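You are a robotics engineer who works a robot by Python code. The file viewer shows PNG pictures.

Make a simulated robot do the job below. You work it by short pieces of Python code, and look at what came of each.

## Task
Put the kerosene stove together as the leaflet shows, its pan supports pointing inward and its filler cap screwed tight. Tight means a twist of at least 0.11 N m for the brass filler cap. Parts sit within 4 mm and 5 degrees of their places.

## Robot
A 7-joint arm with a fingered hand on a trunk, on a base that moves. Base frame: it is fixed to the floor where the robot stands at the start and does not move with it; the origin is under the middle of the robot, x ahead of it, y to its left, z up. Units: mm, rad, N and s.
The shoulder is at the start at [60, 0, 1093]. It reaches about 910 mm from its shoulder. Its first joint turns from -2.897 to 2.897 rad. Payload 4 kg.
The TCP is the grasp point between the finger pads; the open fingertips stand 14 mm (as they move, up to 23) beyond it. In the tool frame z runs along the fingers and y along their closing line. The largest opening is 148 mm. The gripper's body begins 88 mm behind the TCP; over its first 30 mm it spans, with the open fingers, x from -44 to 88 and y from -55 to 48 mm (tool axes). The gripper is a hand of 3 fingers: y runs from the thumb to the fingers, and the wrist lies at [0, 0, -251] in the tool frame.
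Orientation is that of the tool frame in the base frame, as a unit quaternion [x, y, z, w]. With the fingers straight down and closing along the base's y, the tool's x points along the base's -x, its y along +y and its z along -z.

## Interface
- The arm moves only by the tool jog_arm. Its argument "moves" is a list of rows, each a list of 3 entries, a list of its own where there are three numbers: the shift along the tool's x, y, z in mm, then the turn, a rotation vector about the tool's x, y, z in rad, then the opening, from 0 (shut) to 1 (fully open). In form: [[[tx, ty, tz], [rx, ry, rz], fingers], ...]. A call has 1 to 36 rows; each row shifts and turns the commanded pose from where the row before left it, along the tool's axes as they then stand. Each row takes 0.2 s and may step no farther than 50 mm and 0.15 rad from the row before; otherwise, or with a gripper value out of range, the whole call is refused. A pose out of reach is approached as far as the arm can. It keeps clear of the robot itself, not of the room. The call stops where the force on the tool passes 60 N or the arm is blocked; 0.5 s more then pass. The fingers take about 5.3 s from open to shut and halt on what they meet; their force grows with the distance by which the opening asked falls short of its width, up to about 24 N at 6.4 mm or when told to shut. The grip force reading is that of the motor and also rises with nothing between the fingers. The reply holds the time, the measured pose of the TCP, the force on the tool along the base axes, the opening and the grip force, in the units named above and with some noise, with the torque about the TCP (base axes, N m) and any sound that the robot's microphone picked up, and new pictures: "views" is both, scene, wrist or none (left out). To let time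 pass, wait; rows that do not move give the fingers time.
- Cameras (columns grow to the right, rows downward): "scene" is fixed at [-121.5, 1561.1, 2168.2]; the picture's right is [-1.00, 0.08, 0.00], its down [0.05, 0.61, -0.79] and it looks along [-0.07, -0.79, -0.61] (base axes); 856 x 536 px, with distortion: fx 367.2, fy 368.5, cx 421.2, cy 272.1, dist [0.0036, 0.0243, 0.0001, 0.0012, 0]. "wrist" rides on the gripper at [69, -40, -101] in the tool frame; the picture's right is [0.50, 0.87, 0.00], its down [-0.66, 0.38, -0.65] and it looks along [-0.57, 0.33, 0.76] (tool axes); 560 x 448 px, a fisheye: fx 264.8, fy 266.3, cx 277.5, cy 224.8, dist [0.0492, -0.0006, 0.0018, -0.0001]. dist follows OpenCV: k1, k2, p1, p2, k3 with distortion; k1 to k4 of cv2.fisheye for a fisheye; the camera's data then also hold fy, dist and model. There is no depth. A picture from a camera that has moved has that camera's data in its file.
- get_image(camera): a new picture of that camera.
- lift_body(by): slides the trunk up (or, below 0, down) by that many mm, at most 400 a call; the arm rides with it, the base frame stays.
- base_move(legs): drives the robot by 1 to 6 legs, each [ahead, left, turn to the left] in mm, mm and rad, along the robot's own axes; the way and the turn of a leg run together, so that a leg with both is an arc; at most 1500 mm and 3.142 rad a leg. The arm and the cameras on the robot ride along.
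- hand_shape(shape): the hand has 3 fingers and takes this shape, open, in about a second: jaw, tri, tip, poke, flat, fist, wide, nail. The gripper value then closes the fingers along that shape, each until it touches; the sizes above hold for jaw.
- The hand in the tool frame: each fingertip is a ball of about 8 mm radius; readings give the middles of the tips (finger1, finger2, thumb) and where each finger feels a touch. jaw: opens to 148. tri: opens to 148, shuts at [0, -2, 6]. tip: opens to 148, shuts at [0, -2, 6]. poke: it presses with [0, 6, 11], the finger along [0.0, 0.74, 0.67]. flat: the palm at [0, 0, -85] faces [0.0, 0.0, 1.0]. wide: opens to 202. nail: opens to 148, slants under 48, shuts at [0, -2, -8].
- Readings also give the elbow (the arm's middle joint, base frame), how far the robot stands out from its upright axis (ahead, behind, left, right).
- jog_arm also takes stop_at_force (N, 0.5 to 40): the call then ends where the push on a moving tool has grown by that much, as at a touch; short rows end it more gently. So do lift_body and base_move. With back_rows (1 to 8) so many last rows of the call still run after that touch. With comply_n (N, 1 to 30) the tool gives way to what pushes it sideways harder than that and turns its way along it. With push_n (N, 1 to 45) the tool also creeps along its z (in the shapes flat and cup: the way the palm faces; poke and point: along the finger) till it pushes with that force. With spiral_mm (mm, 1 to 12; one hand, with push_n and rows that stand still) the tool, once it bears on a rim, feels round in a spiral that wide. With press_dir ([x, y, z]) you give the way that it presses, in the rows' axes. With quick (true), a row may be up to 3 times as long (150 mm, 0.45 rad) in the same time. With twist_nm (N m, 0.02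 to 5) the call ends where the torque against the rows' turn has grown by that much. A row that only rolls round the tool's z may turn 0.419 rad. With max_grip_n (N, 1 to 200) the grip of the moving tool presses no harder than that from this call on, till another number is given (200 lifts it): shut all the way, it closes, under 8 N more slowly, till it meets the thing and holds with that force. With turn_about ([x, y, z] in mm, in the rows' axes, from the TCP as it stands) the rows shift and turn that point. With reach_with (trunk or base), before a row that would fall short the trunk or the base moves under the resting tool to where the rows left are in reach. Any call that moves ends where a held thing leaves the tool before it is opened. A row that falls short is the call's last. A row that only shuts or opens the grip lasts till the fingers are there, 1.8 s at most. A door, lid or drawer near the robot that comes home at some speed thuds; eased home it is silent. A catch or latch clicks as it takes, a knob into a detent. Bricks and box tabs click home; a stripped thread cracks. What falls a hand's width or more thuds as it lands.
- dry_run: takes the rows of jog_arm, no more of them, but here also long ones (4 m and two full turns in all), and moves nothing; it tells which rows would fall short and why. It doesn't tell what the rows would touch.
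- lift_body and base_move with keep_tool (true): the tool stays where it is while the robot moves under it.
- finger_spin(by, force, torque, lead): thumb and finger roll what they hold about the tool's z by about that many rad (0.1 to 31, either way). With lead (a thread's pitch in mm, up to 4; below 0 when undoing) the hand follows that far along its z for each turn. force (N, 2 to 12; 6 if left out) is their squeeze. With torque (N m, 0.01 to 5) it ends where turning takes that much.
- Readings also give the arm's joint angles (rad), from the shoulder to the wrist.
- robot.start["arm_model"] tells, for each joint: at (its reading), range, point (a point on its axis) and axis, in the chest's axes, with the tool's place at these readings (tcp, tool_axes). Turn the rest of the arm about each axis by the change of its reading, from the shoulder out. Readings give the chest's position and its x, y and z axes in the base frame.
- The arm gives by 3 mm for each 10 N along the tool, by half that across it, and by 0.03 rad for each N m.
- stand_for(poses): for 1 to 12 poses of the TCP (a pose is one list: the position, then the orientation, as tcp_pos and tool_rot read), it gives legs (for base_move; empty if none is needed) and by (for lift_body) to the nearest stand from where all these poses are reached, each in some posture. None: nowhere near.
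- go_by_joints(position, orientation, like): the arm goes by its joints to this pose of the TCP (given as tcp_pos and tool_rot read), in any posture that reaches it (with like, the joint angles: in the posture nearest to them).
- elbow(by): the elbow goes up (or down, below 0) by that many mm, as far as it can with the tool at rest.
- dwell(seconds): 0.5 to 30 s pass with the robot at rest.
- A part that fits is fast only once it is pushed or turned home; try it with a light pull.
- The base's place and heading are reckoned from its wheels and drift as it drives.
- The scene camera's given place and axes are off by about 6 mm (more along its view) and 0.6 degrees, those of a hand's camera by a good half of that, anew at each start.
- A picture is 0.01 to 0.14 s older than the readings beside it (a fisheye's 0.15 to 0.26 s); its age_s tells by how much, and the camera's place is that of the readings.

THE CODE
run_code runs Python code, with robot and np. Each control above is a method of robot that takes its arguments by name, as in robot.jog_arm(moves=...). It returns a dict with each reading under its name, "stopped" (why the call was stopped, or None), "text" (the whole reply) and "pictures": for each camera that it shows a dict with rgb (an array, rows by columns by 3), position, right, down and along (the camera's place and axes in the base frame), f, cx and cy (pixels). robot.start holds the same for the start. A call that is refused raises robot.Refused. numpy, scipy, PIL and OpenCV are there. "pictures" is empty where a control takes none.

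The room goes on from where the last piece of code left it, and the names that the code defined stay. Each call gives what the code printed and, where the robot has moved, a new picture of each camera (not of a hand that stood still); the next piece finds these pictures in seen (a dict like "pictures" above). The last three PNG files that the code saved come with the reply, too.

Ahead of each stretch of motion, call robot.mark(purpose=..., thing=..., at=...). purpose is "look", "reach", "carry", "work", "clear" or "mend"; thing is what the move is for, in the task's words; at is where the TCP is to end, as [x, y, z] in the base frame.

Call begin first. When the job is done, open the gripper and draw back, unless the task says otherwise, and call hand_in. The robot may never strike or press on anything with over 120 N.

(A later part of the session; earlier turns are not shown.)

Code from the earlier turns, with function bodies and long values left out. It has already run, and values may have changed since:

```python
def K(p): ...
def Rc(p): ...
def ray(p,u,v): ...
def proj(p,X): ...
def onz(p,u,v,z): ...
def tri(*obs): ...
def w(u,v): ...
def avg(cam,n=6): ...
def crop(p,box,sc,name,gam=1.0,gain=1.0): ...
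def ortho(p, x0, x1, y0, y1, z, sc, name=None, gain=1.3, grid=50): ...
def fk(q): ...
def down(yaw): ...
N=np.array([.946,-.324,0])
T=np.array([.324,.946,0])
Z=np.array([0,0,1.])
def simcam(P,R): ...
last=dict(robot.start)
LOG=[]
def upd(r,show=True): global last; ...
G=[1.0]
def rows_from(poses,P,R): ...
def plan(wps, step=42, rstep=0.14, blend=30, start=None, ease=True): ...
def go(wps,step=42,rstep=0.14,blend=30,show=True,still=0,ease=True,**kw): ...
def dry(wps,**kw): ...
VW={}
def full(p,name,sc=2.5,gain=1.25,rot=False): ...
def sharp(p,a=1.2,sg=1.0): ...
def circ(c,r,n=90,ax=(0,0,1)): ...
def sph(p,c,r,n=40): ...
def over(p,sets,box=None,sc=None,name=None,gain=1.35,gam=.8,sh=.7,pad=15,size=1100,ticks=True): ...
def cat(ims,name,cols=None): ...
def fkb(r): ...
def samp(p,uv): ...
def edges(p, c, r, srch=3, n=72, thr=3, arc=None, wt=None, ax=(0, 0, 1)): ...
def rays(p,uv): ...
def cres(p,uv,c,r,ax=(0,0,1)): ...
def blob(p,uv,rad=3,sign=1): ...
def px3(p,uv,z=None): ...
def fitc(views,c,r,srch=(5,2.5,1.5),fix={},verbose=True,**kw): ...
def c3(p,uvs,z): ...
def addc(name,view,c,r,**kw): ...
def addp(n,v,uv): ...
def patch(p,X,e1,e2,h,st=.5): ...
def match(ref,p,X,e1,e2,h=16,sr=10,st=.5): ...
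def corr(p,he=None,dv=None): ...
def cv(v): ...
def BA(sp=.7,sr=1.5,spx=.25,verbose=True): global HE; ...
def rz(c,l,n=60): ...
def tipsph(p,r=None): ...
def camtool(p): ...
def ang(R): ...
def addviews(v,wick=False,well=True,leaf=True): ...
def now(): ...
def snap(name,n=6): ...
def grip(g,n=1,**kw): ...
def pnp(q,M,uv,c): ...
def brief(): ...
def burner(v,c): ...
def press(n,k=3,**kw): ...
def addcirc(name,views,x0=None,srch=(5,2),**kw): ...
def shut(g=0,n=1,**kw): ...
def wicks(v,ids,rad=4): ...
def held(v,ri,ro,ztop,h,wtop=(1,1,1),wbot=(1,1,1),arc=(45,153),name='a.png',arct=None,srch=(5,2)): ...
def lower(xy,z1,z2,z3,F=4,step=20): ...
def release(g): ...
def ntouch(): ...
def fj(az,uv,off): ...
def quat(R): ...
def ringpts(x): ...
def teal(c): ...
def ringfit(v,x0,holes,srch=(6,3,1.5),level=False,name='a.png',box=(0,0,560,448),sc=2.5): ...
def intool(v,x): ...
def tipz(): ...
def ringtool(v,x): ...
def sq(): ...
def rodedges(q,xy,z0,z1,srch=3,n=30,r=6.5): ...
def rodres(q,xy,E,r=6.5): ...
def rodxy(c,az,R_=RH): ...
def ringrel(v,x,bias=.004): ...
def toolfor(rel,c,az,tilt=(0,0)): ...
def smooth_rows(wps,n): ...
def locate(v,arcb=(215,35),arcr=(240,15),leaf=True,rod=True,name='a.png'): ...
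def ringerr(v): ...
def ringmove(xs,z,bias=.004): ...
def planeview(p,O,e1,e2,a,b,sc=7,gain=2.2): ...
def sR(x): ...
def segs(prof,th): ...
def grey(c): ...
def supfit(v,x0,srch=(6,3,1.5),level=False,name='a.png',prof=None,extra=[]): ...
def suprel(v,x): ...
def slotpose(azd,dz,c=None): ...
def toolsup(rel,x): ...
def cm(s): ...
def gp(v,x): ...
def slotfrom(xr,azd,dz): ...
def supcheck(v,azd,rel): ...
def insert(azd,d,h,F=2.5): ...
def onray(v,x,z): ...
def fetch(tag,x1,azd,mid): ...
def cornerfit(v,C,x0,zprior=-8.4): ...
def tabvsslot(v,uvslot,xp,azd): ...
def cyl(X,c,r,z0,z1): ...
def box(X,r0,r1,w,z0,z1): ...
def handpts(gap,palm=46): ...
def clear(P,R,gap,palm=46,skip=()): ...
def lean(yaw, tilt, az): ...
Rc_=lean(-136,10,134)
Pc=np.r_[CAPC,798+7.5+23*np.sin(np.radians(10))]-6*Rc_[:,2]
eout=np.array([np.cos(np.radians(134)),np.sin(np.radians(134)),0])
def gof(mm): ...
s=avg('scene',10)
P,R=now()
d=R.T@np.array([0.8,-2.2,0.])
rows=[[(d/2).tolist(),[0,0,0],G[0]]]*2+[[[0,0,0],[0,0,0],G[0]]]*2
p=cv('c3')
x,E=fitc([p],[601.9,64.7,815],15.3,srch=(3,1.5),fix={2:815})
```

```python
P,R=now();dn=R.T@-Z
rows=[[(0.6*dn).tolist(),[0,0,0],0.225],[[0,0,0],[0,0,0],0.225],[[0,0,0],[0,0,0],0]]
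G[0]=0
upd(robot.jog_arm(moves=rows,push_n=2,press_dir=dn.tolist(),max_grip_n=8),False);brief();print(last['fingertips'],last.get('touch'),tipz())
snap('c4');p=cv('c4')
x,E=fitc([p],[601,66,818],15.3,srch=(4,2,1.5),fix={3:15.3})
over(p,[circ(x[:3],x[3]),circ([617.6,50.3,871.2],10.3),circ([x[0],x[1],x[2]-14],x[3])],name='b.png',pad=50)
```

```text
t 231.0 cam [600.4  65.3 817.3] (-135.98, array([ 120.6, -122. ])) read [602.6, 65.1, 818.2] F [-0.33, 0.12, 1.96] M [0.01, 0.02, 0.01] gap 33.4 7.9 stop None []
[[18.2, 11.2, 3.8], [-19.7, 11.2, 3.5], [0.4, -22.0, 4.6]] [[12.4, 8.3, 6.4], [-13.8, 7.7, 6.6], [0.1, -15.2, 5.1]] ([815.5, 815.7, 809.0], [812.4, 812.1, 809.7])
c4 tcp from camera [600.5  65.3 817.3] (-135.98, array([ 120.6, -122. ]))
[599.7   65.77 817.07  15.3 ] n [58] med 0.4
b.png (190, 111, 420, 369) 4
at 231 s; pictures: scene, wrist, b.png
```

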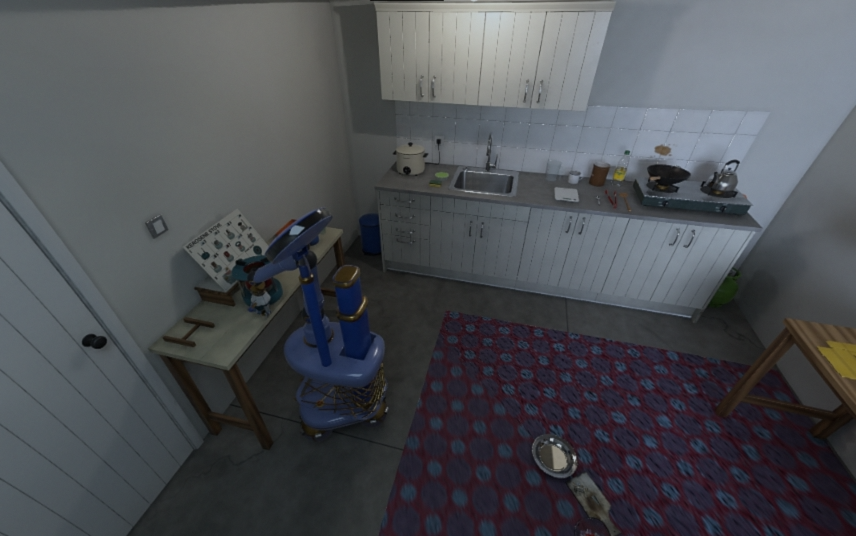

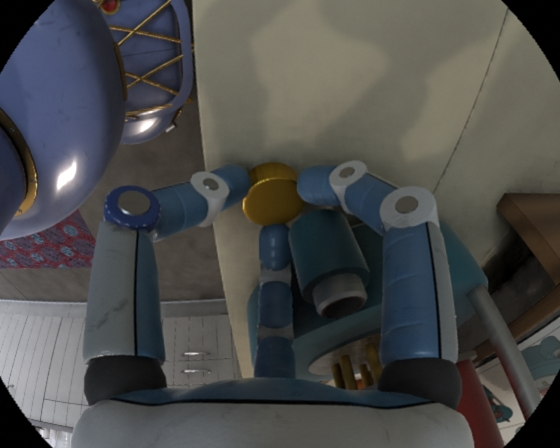

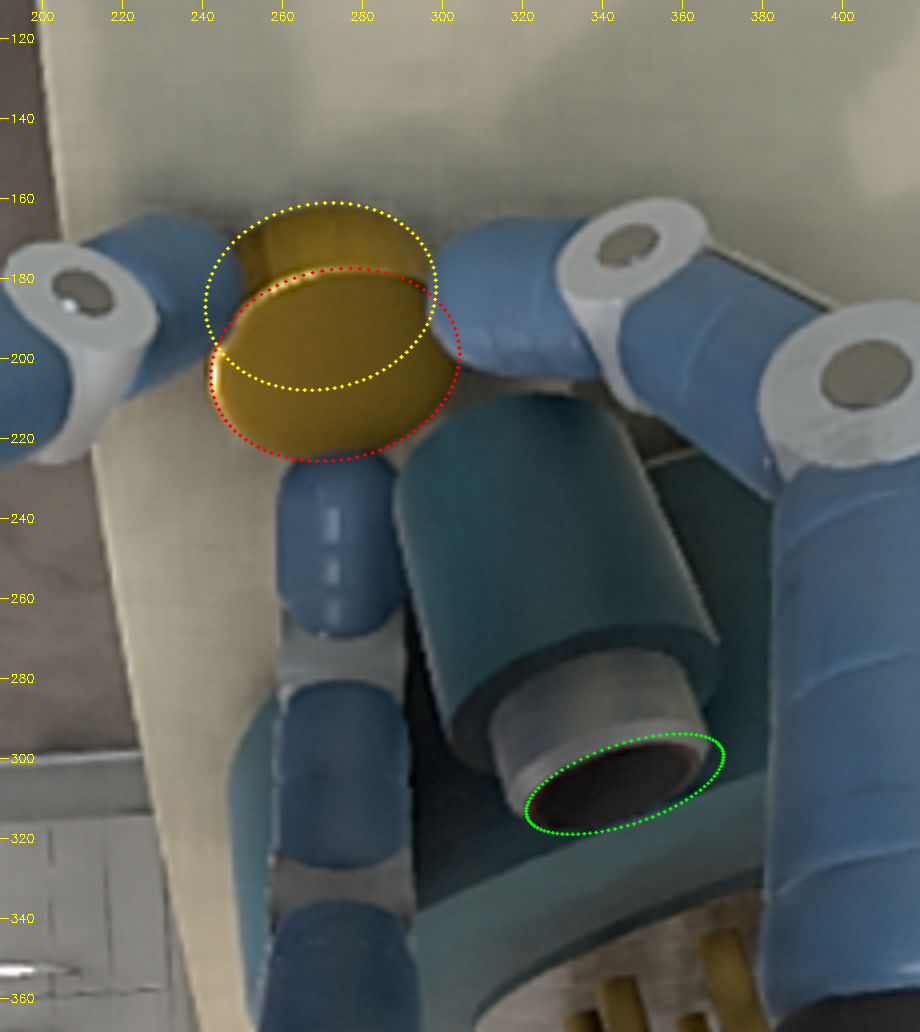

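```python
for r in LOG:
    if 'fingertips' in r and r['finger_gap']<75:
        t=np.array(r['fingertips']);print(r['t'],r.get('shape'),r['finger_gap'],r['grip_force'],'r',np.hypot(t[:,0],t[:,1]).round(1),'z',t[:,2])
p=cv('c4')
```

```text
12.2 jaw 42.9 0.0 r [28.6 28.4 28.5] z [6.1 5.4 6.3]
13.8 jaw 25.1 0.0 r [18.2 17.4 19.5] z [5.1 4.3 4.9]
15.7 jaw 10.7 16.6 r [12.6 11.7 12.7] z [6.5 6.2 5.9]
20.1 jaw 11.0 23.9 r [14.  12.2 12.4] z [6.1 6.4 5.4]
22.0 jaw 11.3 24.6 r [14.  11.6 12.4] z [6.1 5.6 5.4]
24.2 jaw 11.6 23.7 r [13.2 11.6 12.4] z [4.4 5.6 5.4]
25.4 jaw 11.7 24.2 r [13.2 11.6 12.4] z [4.4 5.6 5.4]
27.0 jaw 30.3 0.0 r [23.1 22.3 22. ] z [5.7 5.8 6.4]
32.4 jaw 70.2 0.1 r [42.8 43.4 42.1] z [5.3 5.9 6. ]
33.5 jaw 54.2 13.5 r [35.9 35.3 33.7] z [5.3 6.2 7. ]
37.6 jaw 53.8 14.1 r [34.9 33.7 35.4] z [6.1 5.8 5.5]
39.1 jaw 53.8 13.9 r [35.1 33.7 35.4] z [6.1 5.8 5.5]
40.9 jaw 54.2 13.1 r [34.5 33.7 35.4] z [4.9 5.8 5.5]
42.8 jaw 73.0 0.0 r [45.2 44.6 44.8] z [5.8 6.4 6.2]
47.3 jaw 27.4 0.0 r [18.4 17.1 20.2] z [4.7 5.2 5.6]
49.6 jaw 25.3 0.1 r [20.9 20.6 20.3] z [6.2 6.4 6.8]
51.1 jaw 12.4 6.8 r [14.4 13.  13. ] z [5.9 5.2 5.8]
55.3 jaw 11.2 9.7 r [14.  12.8 12.9] z [6.3 5.  5.8]
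57.8 jaw 12.0 10.2 r [14.5 12.8 11.7] z [6.4 5.  5.3]
59.2 jaw 33.0 10.3 r [21.9 20.  24.9] z [6.2 3.9 5.6]
99.9 jaw 58.1 0.1 r [34.9 35.9 36.5] z [5.  6.2 4.6]
101.4 jaw 65.8 0.1 r [41.5 41.5 40.7] z [6.  6.3 5.9]
115.5 jaw 57.4 24.0 r [29.2 27.9 40.7] z [3.1 3.7 6.2]
120.5 jaw 16.3 24.3 r [6.3 7.  9.2] z [-1.6 -1.4  0.3]
127.1 jaw 68.7 6.1 r [40.1 40.3 43.2] z [4.9 4.8 5.9]
128.0 jaw 64.9 12.0 r [36.  35.6 43.2] z [5.4 5.3 5.9]
129.7 jaw 65.2 12.1 r [36.5 35.6 43.6] z [4.8 5.3 5.7]
130.8 jaw 64.9 11.9 r [36.5 35.6 43.6] z [4.8 5.3 5.7]
135.6 jaw 61.1 2.4 r [35.9 35.9 41.6] z [4.7 5.1 6.6]
136.7 jaw 38.6 2.4 r [20.3 20.2 24.9] z [2.9 2.5 4. ]
137.7 jaw 39.8 0.6 r [25.5 25.6 26.6] z [4.9 4.4 5.5]
142.1 jaw 64.0 3.7 r [36.  36.3 41.1] z [5.6 4.8 6.2]
143.0 jaw 62.2 15.4 r [32.5 33.8 42.5] z [5.3 5.5 6.5]
143.8 jaw 61.4 22.2 r [31.5 32.5 42.5] z [4.  4.4 6.5]
145.5 jaw 63.1 22.2 r [31.5 31.2 44.5] z [4.1 3.9 6.2]
147.0 jaw 63.3 22.1 r [31.5 31.2 44.5] z [4.1 3.9 6.2]
153.9 jaw 63.8 22.0 r [31.5 31.2 44.5] z [4.1 3.9 6.2]
155.4 jaw 63.8 21.8 r [31.5 31.2 44.5] z [4.1 3.9 6.2]
157.6 jaw 63.7 21.8 r [31.5 31.2 44.3] z [4.1 3.9 5. ]
158.1 jaw 63.8 22.0 r [31.5 31.2 44.8] z [4.1 3.9 5.8]
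165.9 jaw 30.0 0.1 r [21.3 21.7 21. ] z [4.8 5.  6.1]
167.6 jaw 22.8 0.1 r [17.9 19.4 19. ] z [6.1 5.9 6.8]
169.3 jaw 9.2 9.0 r [ 8.   8.3 14.9] z [5.5 3.6 6.6]
170.6 jaw 9.3 11.6 r [ 8.   8.3 14.9] z [5.5 3.6 6.6]
175.3 jaw 9.1 12.0 r [ 8.1  7.4 14.9] z [6.2 4.  6.6]
176.8 jaw 9.1 11.9 r [ 8.1  7.4 14.9] z [6.2 4.  6.6]
178.7 jaw 8.7 12.3 r [ 8.1  5.6 14.9] z [6.2 4.6 6.6]
180.1 jaw 22.7 0.0 r [20.2 19.1 20.3] z [5.8 6.4 6. ]
181.7 jaw 26.8 0.2 r [22.  21.4 22.6] z [6.2 6.  5.5]
185.5 jaw 26.8 0.0 r [22.  21.4 22.6] z [6.2 6.  5.5]
187.2 jaw 22.8 0.1 r [19.  19.2 20.1] z [6.5 6.1 5.8]
188.9 jaw 9.5 10.8 r [ 8.2  6.8 14.3] z [4.  5.4 6.2]
194.6 jaw 9.5 10.7 r [ 8.2  6.8 14.3] z [4.  5.4 6.2]
196.3 jaw 9.4 10.9 r [ 8.2  6.8 14.3] z [4.  5.4 6.2]
198.4 jaw 9.5 11.4 r [ 8.2  6.8 14.3] z [4.  5.4 6.2]
199.8 jaw 23.9 0.0 r [18.7 19.5 19.1] z [6.  6.4 6.1]
205.3 jaw 28.2 0.0 r [22.5 22.1 22.1] z [6.6 5.7 5.9]
206.9 jaw 21.2 0.0 r [19.8 19.5 18.9] z [6.2 6.1 6.2]
208.4 jaw 7.4 10.5 r [ 8.   6.2 15.5] z [5.2 5.3 5.7]
212.9 jaw 7.1 10.6 r [ 8.   6.2 15.5] z [5.2 5.3 5.7]
214.4 jaw 7.1 10.9 r [ 8.   6.2 15.5] z [5.2 5.3 5.7]
216.5 jaw 7.0 11.0 r [ 8.   6.2 15.5] z [5.2 5.3 5.7]
217.9 jaw 24.2 0.0 r [19.3 20.5 20.5] z [6.  6.4 6.2]
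219.8 jaw 43.9 0.0 r [29.7 29.8 30.2] z [5.5 5.5 6. ]
221.6 jaw 50.4 0.2 r [33.5 33.7 33.5] z [5.7 6.3 6.4]
224.7 jaw 50.4 0.2 r [33.5 33.7 33.5] z [5.7 6.3 6.4]
226.1 jaw 50.4 0.0 r [33.5 33.7 33.5] z [5.7 6.3 6.4]
228.0 jaw 41.0 0.0 r [27.6 28.6 27.8] z [5.9 5.2 6.3]
229.1 jaw 40.9 0.1 r [27.6 28.6 27.8] z [5.9 5.2 6.3]
231.0 jaw 33.4 7.9 r [21.4 22.7 22. ] z [3.8 3.5 4.6]
at 231 s; pictures: none, as the robot has not moved
```

```python
p=cv('c4');P,R=VW['c4']['P'],VW['c4']['R']
# table edge
def tedge(p,vs,u0,u1):
    g=p['rgb'].astype(float).mean(2);o=[]
    for v in vs:
        row=g[v-1:v+2,u0:u1].mean(0);d=np.gradient(row);j=d.argmax()
        if 0<j<len(d)-1:
            dj=(d[j-1]-d[j+1])/(2*(d[j-1]-2*d[j]+d[j+1]));o.append([u0+j+dj,v])
    return np.array(o)
uv=np.vstack([tedge(p,range(10,160,15),180,215),tedge(p,range(240,360,15),200,240)])
X=px3(p,uv,803.2);c=X[:,:2].mean(0);U,S,Vt=np.linalg.svd(X[:,:2]-c);n=Vt[1]*np.sign(-Vt[1][0])
print(((X[:,:2]-c)@n).round(1),np.degrees(np.arctan2(n[1],n[0])),'cap centre to edge',(c-x[:2])@n, N,T)
a=np.linspace(0,2*np.pi,240)
def se(ax,ay,z,e=2): 
    r=(abs(np.cos(a)/ax)**e+abs(np.sin(a)/ay)**e)**(-1/e);return P+np.c_[r*np.cos(a),r*np.sin(a),0*a+z]@R.T
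over(p,[se(44,48,-88),se(44,48,-88,20),se(44,48,-101)],box=(0,150,560,448),sc=2,name='a.png')
s=avg('scene',24)
crop(sharp(s,.7),(240,262,282,322),18,'b.png',gain=1.8)
print(proj(s,np.array([P,P-88*R[:,2],P-136*R[:,2]])))
```

```text
[-0.   0.  -0.   0.   0.   0.  -0.  -0.1  0.   0.  -0.   0.  -0.   0.
 -0.1  0.2 -0.3  0.1] 160.57378401609404 cap centre to edge 32.72929885615487 [ 0.946 -0.324  0.   ] [0.324 0.946 0.   ]
a.png (0, 150, 560, 448) 2
[[263.163 310.542]
 [260.345 299.54 ]
 [258.73  293.238]]
at 231 s; pictures: a.png, b.png
```

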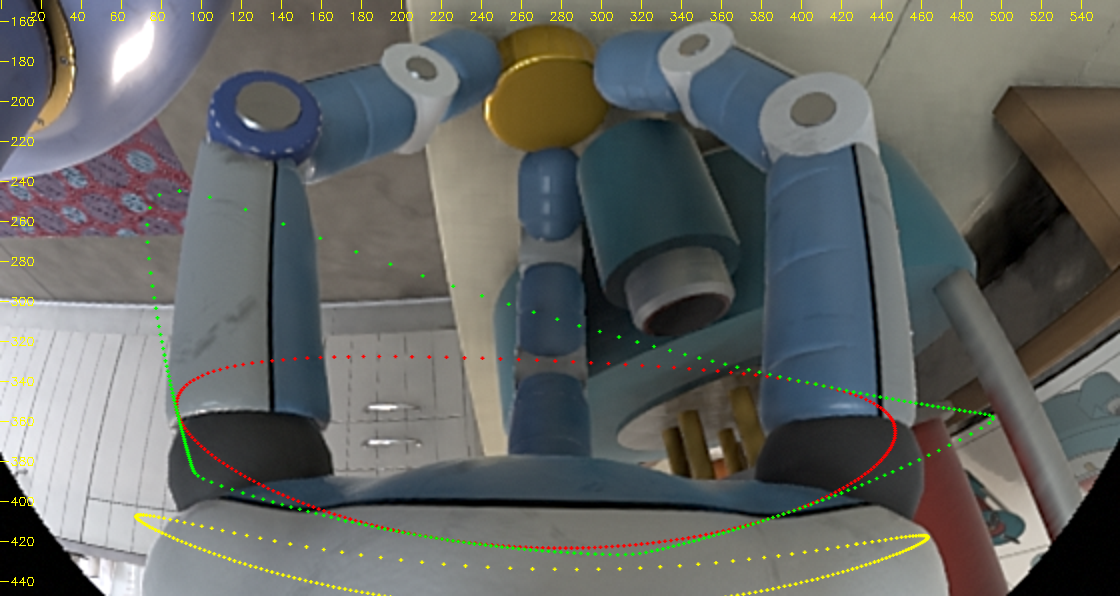

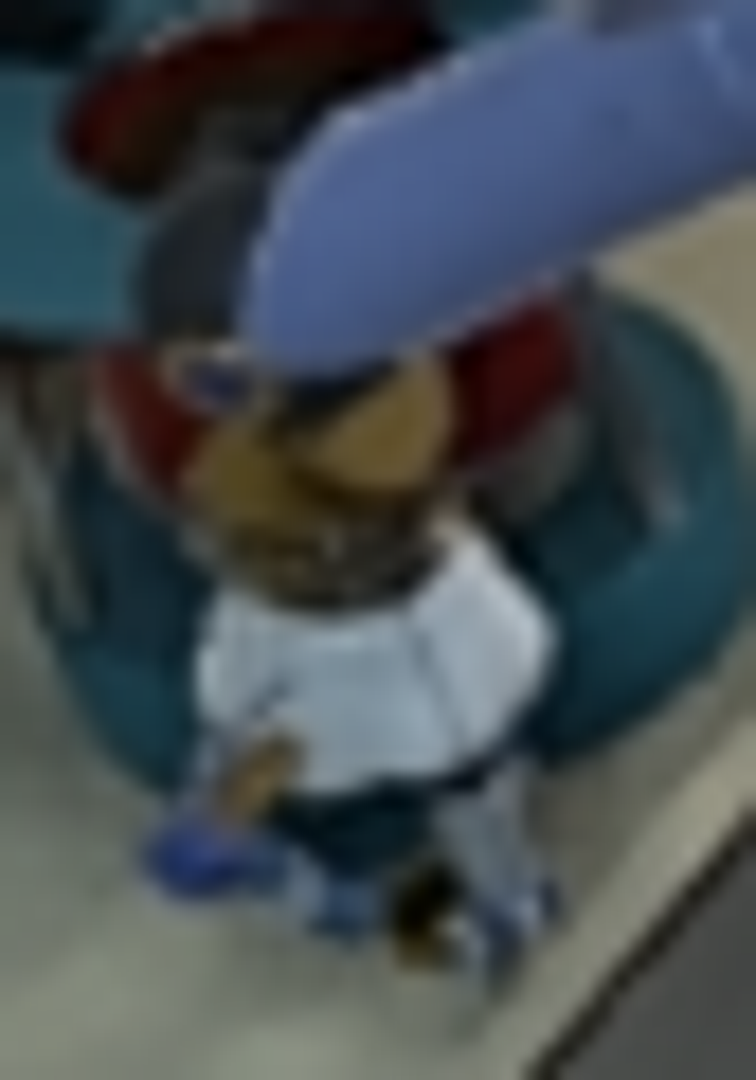

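```python
NE=np.r_[n,0]
P,R=now();tgt=P+23*eout
for t in (0,.25,.5,1): print(clear(P+t*23*eout,R,29,skip=('cap',))[:2])
robot.mark(purpose='carry',thing='brass filler cap',at=tgt.tolist())
go([(tgt,R,0)],step=7,show=False,still=2);brief();print(last['fingertips'],last.get('touch'),tipz())
snap('c5');p=cv('c5');P,R=VW['c5']['P'],VW['c5']['R']
x,E=fitc([p],P+[-.8,.5,-.2],15.3,srch=(4,2,1.5),fix={3:15.3})
uv=np.vstack([tedge(p,range(10,150,15),215,270)])
X=px3(p,uv,x[2]-13.8);print('cap centre to edge',((X-x[:3])@NE).round(1))
over(p,[circ(x[:3],x[3]),circ([617.6,50.3,871.2],10.3),circ([x[0],x[1],x[2]-14],x[3])],name='b.png',pad=50)
```

```text
[(1.5, 'f1', 'filler'), (4.6, 'f2', 'filler')]
[(4.1, 'f1', 'filler'), (7.0, 'f2', 'filler')]
[(7.6, 'f1', 'filler'), (10.3, 'f2', 'filler')]
[(16.3, 'f1', 'filler'), (18.5, 'f2', 'filler')]
t 232.7 cam [583.7  82.1 819.3] (-135.8, array([ 122.3, -126.1])) read [584.7, 81.1, 818.0] F [1.24, -0.93, 4.12] M [-0.07, -0.02, -0.01] gap 31.6 8.2 stop None []
[[17.9, 10.3, 4.7], [-19.8, 11.7, 5.0], [0.9, -20.8, 4.6]] [[13.2, 9.4, 6.0], [-14.3, 8.1, 6.8], [-0.4, -14.2, 5.7]] ([816.5, 816.4, 811.1], [815.0, 814.0, 811.2])
c5 tcp from camera [583.7  82.1 819.3] (-135.8, array([ 122.3, -126.1]))
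[583.87  82.92 820.07  15.3 ] n [60] med 0.18
cap centre to edge [14.  14.  14.1 14.  14.  13.9 13.9 14.1 13.9 14. ]
b.png (192, 111, 451, 367) 4
at 233 s; pictures: scene, wrist, b.png
```

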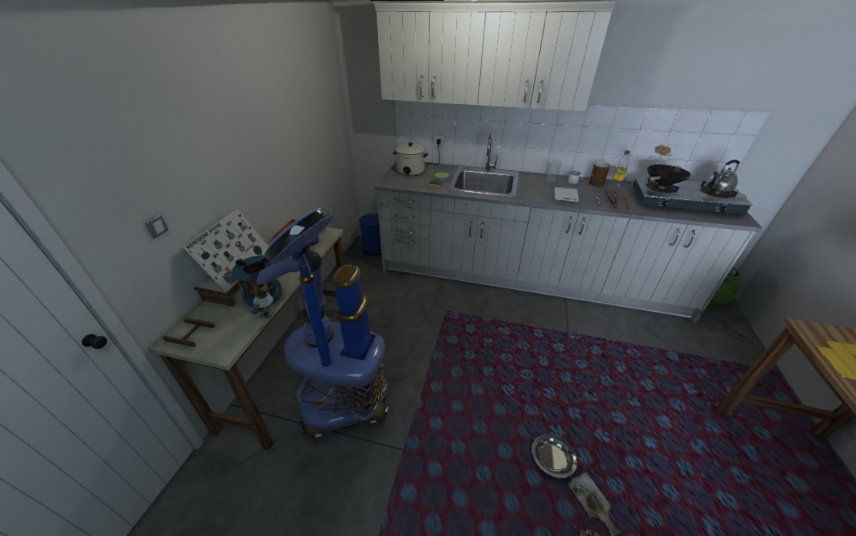

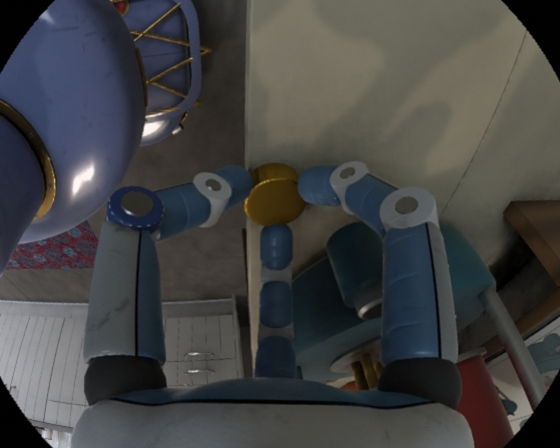

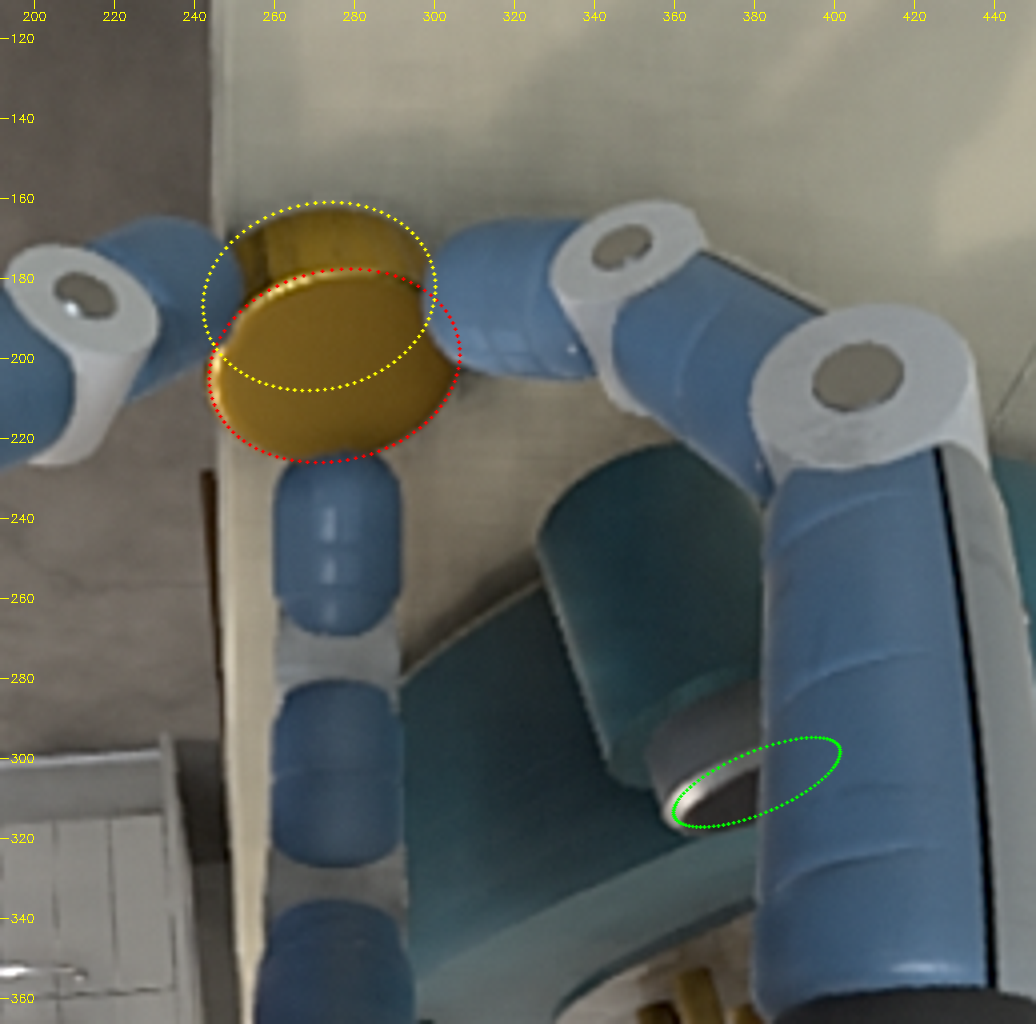

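```python
P,R=now();R11=lean(-136,11,134);P2=P+1.6*NE-2.1*Z
robot.mark(purpose='reach',thing='brass filler cap',at=P2.tolist())
rows=[[[0,0,0],[0,0,0],0.24]]+rows_from([(P2,R11,0.24)],P,R)+[[[0,0,0],[0,0,0],0.24],[[0,0,0],[0,0,0],0]]
G[0]=0
upd(robot.jog_arm(moves=rows,max_grip_n=7),False);brief();print(last['fingertips'],last.get('touch'),tipz())
snap('c6');p=cv('c6');P,R=VW['c6']['P'],VW['c6']['R']
x,E=fitc([p],P+[0,.5,3.5],15.3,srch=(4,2,1.5),fix={3:15.3})
uv=np.vstack([tedge(p,range(10,150,15),215,270)])
X=px3(p,uv,x[2]-13.8);print('cap centre to edge',((X-x[:3])@NE).round(1))
over(p,[circ(x[:3],x[3]),circ([617.6,50.3,871.2],10.3),circ([x[0],x[1],x[2]-14],x[3])],name='b.png',pad=50)
```

```text
t 235.5 cam [583.5  83.7 815.3] (-136.32, array([ 129.4, -137.5])) read [583.8, 82.4, 815.7] F [0.07, 0.24, 0.27] M [-0.02, 0.01, 0.0] gap 27.9 7.2 stop None []
[[18.4, 11.1, 6.2], [-19.2, 11.3, 5.5], [0.5, -21.6, 6.0]] [[13.7, 7.9, 6.1], [-14.1, 7.9, 5.5], [-0.6, -15.5, 6.3]] ([811.3, 812.1, 805.4], [810.8, 811.4, 806.2])
c6 tcp from camera [583.5  83.7 815.3] (-136.32, array([ 129.4, -137.5]))
[583.25  84.17 817.95  15.3 ] n [65] med 0.29
cap centre to edge [13.1 13.1 11.3 11.4 11.4 13.1 13.2 13.1 13.2 13.1]
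b.png (191, 113, 455, 373) 4
at 236 s; pictures: scene, wrist, b.png
```

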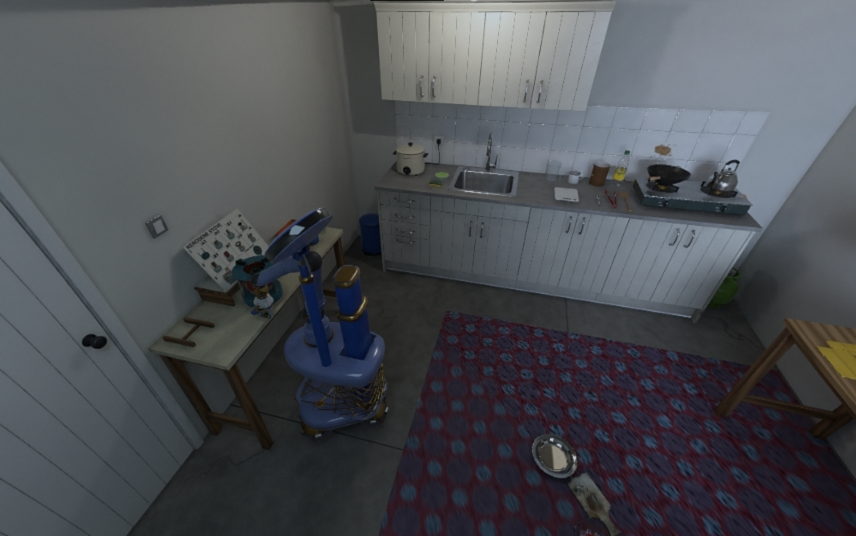

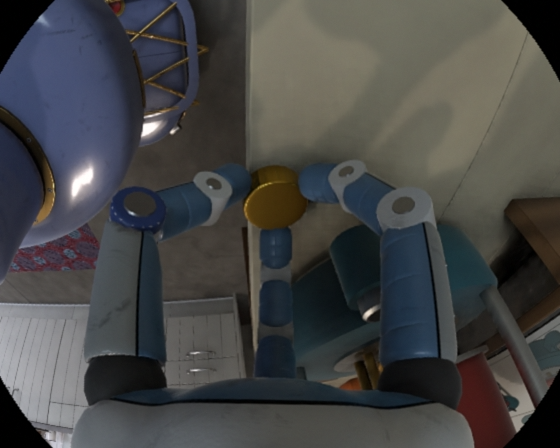

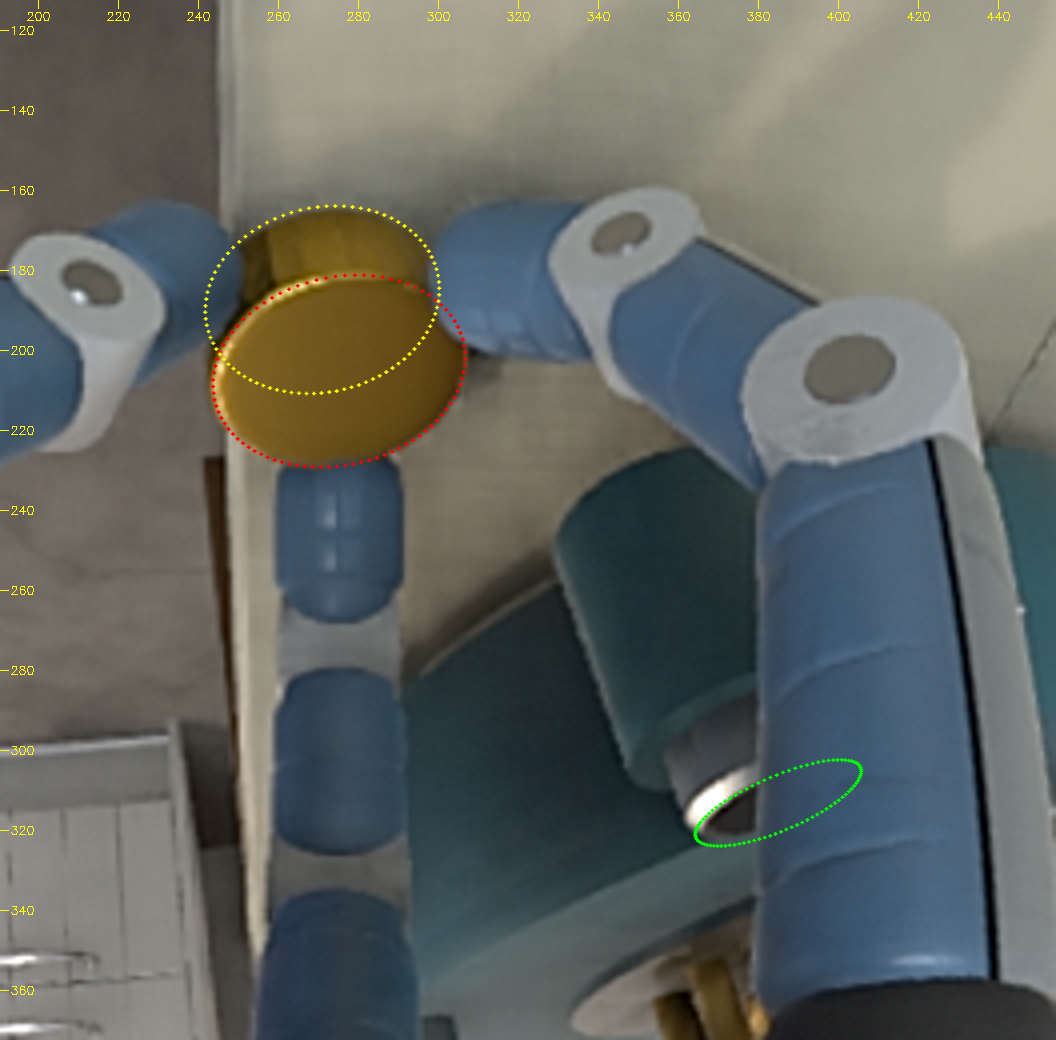

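```python
P,R=now()
CAPAX=R.T@Z   # cap axis in the tool frame
def Ra(a,t): return lean(a-270,t,a)
def uaz(a): return np.array([np.cos(np.radians(a)),np.sin(np.radians(a)),0])
NK=np.array([617.6,50.3,0])
H1=NK+14*uaz(140)+900*Z
wps=[(P+74*Z-4*eout,Ra(124,11.7),0),(H1+10*eout,Ra(121,12),0),(H1,Ra(120,12),0)]
for w in wps: print(clear(w[0],w[1],29,palm=48,skip=('cap',))[:3])
dry(wps,step=22,blend=12)
robot.mark(purpose='carry',thing='brass filler cap',at=(NK+884*Z).tolist())
go(wps,step=22,blend=12,show=False,still=2);brief();print(last['fingertips'],last.get('touch'),tipz())
snap('c7');p=cv('c7');P,R=VW['c7']['P'],VW['c7']['R']
x,E=fitc([p],P+[0,.5,2.6],15.3,srch=(4,2,1.5),fix={3:15.3})
over(p,[circ(x[:3],x[3]),circ([617.6,50.3,871.2],10.3),circ([x[0],x[1],x[2]-14],x[3]),circ([617.6,50.3,860.5],14)],name='b.png',pad=40)
```

```text
[(19.8, 'f1', 'neck'), (26.5, 'f1', 'filler'), (27.6, 'f2', 'neck')]
[(15.3, 'palm', 'ring'), (20.7, 'f1', 'neck'), (22.4, 'palm', 'sup')]
[(6.7, 'palm', 'ring'), (13.0, 'palm', 'sup'), (18.2, 'f2', 'ring')]
7 every row is in reach
fingertips at the last pose, as now bent (base frame): [[630.0, 57.0, 897.0], [597.0, 38.0, 897.0], [598.0, 74.0, 890.0]]
t 237.4 cam [607.8  57.8 899.5] (-149.63, array([ 102.9, -175.6])) read [607.6, 57.5, 900.1] F [0.58, -0.12, -0.27] M [-0.01, -0.01, -0.02] gap 28.2 7.1 stop None []
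[[18.4, 11.1, 6.2], [-19.2, 11.3, 5.5], [0.5, -21.6, 6.0]] [[12.9, 8.4, 6.0], [-13.7, 7.8, 4.8], [0.1, -15.6, 6.0]] ([895.7, 896.4, 889.3], [895.4, 896.4, 890.5])
c7 tcp from camera [607.8  57.8 899.5] (-149.63, array([ 102.9, -175.6]))
[607.84  58.63 903.13  15.3 ] n [59] med 0.25
b.png (201, 100, 347, 270) 6
at 237 s; pictures: scene, wrist, b.png
```

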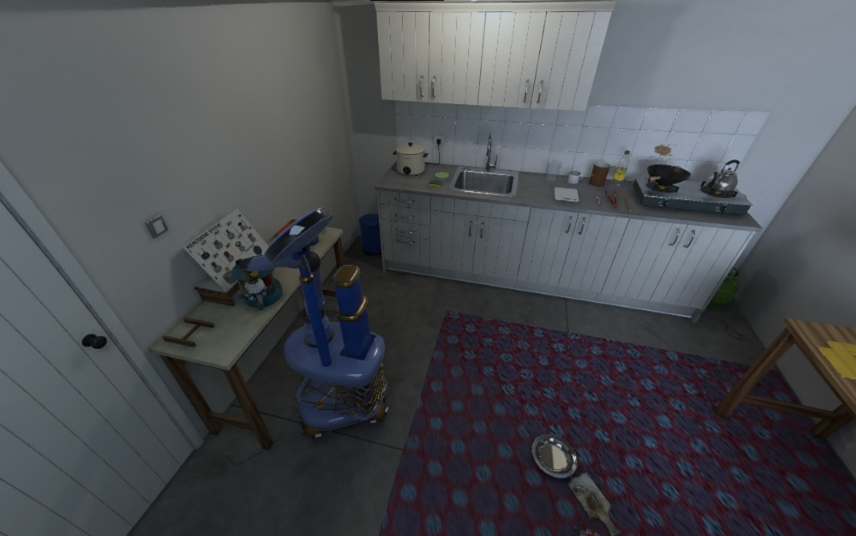

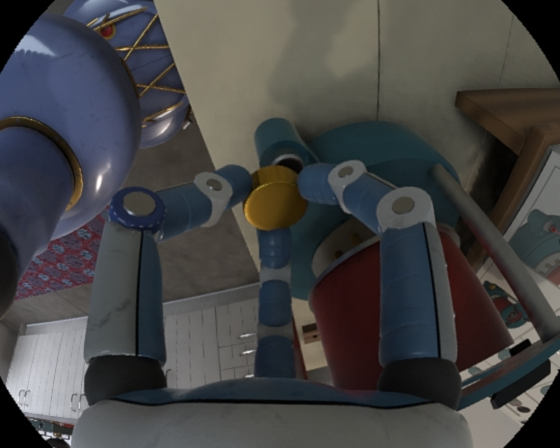

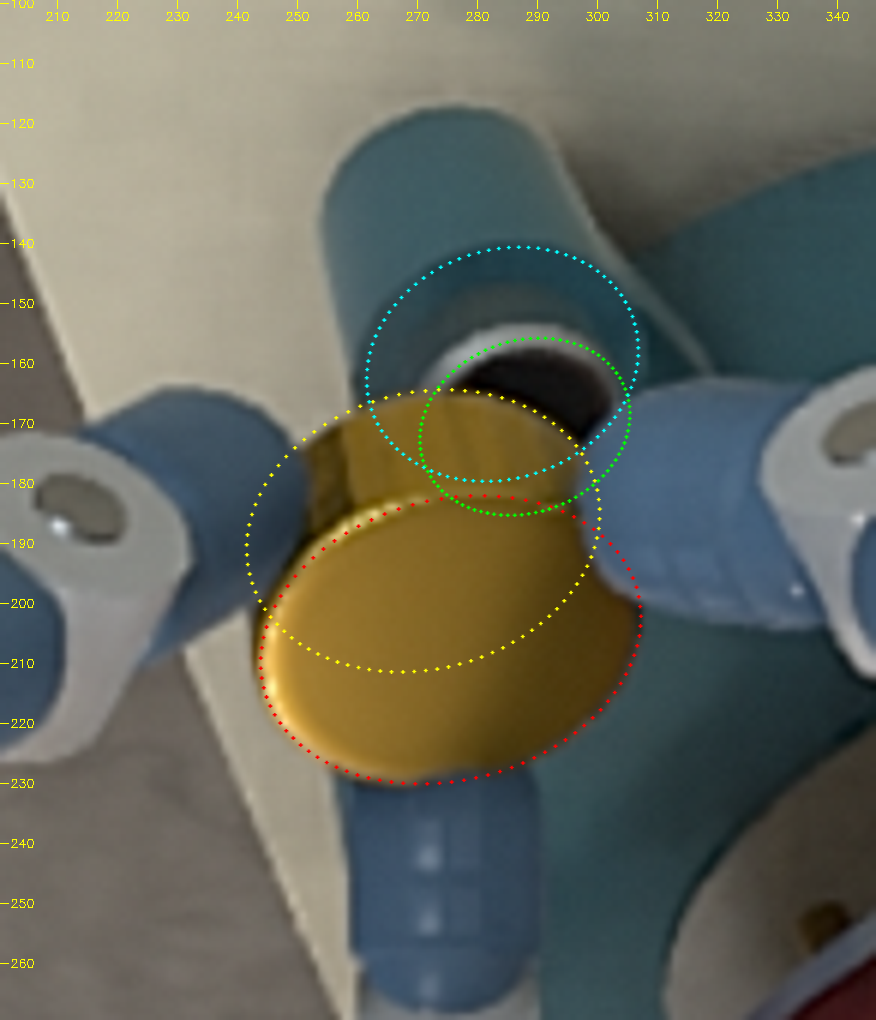

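```python
p=cv('c7');P,R=VW['c7']['P'],VW['c7']['R']
for zn in (871.2,873,875):
    xc,E=fitc([p],[607.8,58.6-(875.2-zn),zn+27.9],15.5,srch=(3,2,1.5),fix={2:zn+27.9},verbose=False)
    xn,E=fitc([p],[617.9,52+(zn-871.2)*.8,zn],7.68,srch=(2,1.2,1),fix={2:zn,3:7.68},wt=(1,1,1),arc=[(-20,125)],verbose=False)
    xo,E2=fitc([p],xn[:3],10.3,srch=(1.5,1.2),fix={2:zn,3:10.3},wt=(-1,-1,-1),arc=[(20,135)],verbose=False)
    print(zn,'cap',xc.round(2),'bore',xn.round(2),len(E[0]),'outer',xo.round(2),'shift',(xn-xc)[:2].round(1),'tcp',(P[:2]+(xn-xc)[:2]).round(1))
xn,E=fitc([p],[617.9,53.5,873],7.68,srch=(2,1.2,1),fix={2:873,3:7.68},wt=(1,1,1),arc=[(-20,125)])
over(p,[circ(xn[:3],7.68),circ(xn[:3],10.3),circ(xn[:3]-11*Z,14),circ(xn[:3]-43*Z,14)],name='b.png',pad=20)
```

```text
871.2 cap [606.56  54.94 899.1   15.98] bore [617.98  52.13 871.2    7.68] 27 outer [617.51  52.18 871.2   10.3 ] shift [11.4 -2.8] tcp [619.2  55. ]
873 cap [607.13  56.6  900.9   15.68] bore [618.14  53.36 873.     7.68] 27 outer [617.74  53.33 873.    10.3 ] shift [11.  -3.2] tcp [618.8  54.6]
875 cap [607.77  58.43 902.9   15.34] bore [618.44  54.68 875.     7.68] 28 outer [618.   54.6 875.   10.3] shift [10.7 -3.7] tcp [618.4  54. ]
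[618.14  53.36 873.     7.68] n [27] med 0.2
b.png (234, 95, 326, 203) 10
at 237 s; pictures: b.png
```

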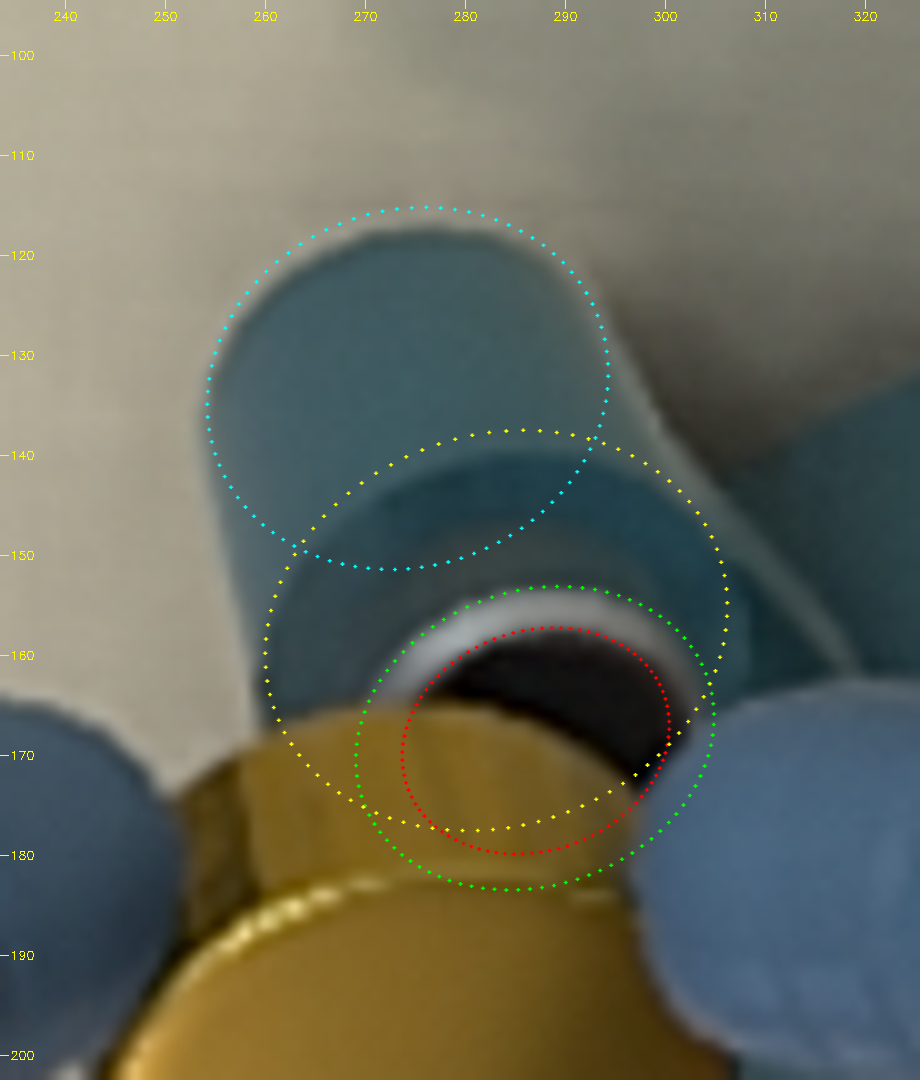

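```python
go([([615,54.5,890.5],Ra(120,12),0),([618.2,52.7,888.5],Ra(120,12),0)],step=5,blend=3,show=False,still=2,stop_at_force=3);brief();print(last['fingertips'],last.get('touch'),tipz())
snap('c8');p=cv('c8');P,R=VW['c8']['P'],VW['c8']['R']
x,E=fitc([p],P+[-.7,-1.2,1.4],15.68,srch=(3,2,1.5),fix={2:P[2]+1.4})
over(p,[circ(x[:3],x[3]),circ([x[0],x[1],x[2]-13.8],x[3]),circ([x[0],x[1],862],14),circ([x[0],x[1],830],14),circ([x[0],x[1],862],10.3)],name='b.png',pad=20)
```

```text
t 239.2 cam [616.4  53.4 887.8] (-150.17, array([ 106.4, -186.5])) read [618.6, 53.6, 889.6] F [0.21, -0.22, 0.08] M [-0.02, 0.01, 0.02] gap 28.2 7.1 stop None []
[[18.1, 10.3, 6.4], [-19.2, 11.3, 5.5], [0.5, -21.6, 6.0]] [[12.7, 8.6, 5.8], [-14.1, 7.5, 4.7], [0.4, -16.7, 6.1]] ([883.8, 884.9, 877.3], [884.0, 884.9, 878.3])
c8 tcp from camera [616.4  53.4 887.9] (-150.17, array([ 106.4, -186.5]))
[615.69  51.93 889.27  15.69] n [58] med 0.18
b.png (218, 107, 327, 250) 7
at 239 s; pictures: scene, wrist, b.png
```

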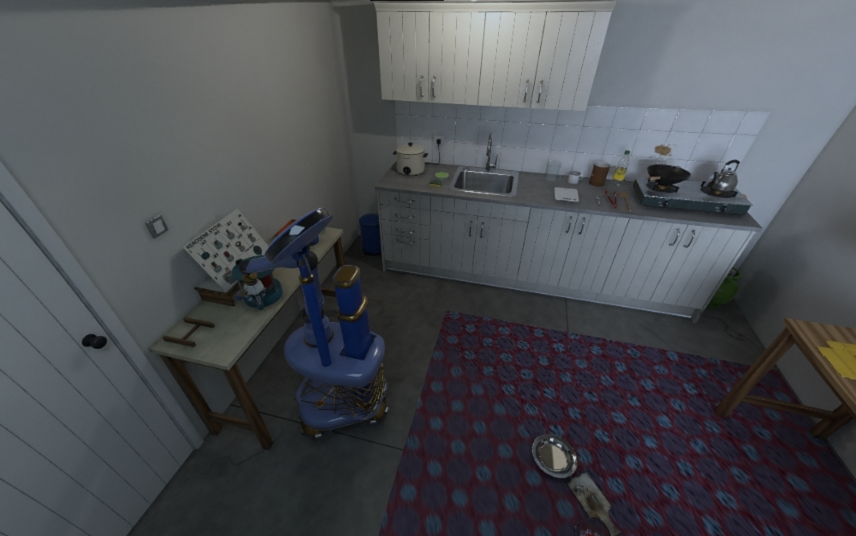

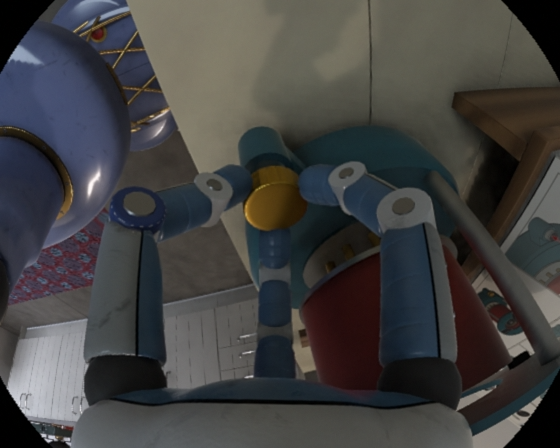

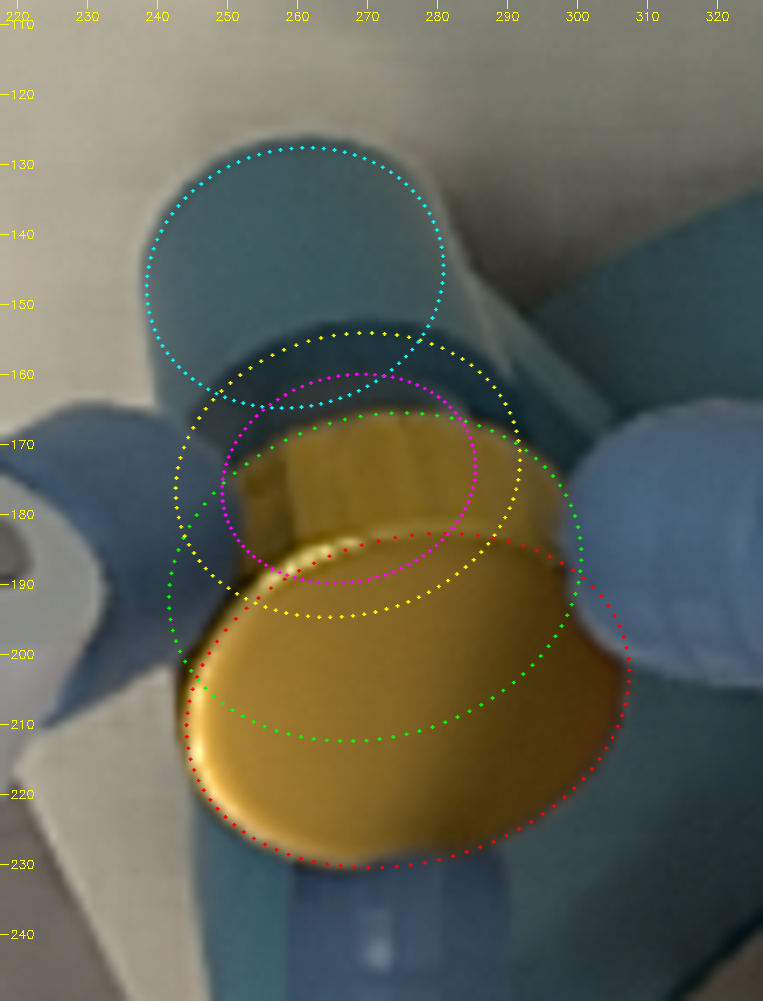

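```python
P,R=now()
go([(P+[0.2,0.2,-15],R,0)],step=1.5,ease=False,show=False,stop_at_force=2.5);brief();print(last['fingertips'],last.get('touch'),tipz())
snap('c9');p=cv('c9');P,R=VW['c9']['P'],VW['c9']['R']
x,E=fitc([p],P+[-.7,-1.2,1.4],15.68,srch=(3,2,1.5),fix={2:P[2]+1.4})
over(p,[circ(x[:3],x[3]),circ([x[0],x[1],x[2]-13.8],x[3]),circ([x[0],x[1],862],14),circ([x[0],x[1],830],14),circ([x[0],x[1],862],10.3)],name='b.png',pad=20)
```

```text
t 241.3 cam [618.  53. 880.] (-150.23, array([ 109. , -184.4])) read [617.4, 52.1, 879.1] F [0.2, 0.5, -0.2] M [0.03, -0.02, 0.0] gap 28.3 7.2 stop stopped in row 8: the force on the tool changed by as much as was asked; the commanded pose now lies on the row's line, as far along as the tool got []
[[18.9, 10.8, 5.4], [-19.2, 11.3, 5.5], [0.5, -21.6, 6.0]] [[13.1, 8.5, 6.1], [-13.6, 8.7, 4.7], [-0.2, -16.1, 7.2]] ([877.1, 877.0, 869.5], [875.9, 877.2, 869.5])
c9 tcp from camera [618.  53. 880.] (-150.23, array([ 109. , -184.4]))
[617.15  51.66 881.39  15.4 ] n [60] med 0.29
b.png (219, 113, 326, 250) 8
at 241 s; pictures: scene, wrist, b.png
```

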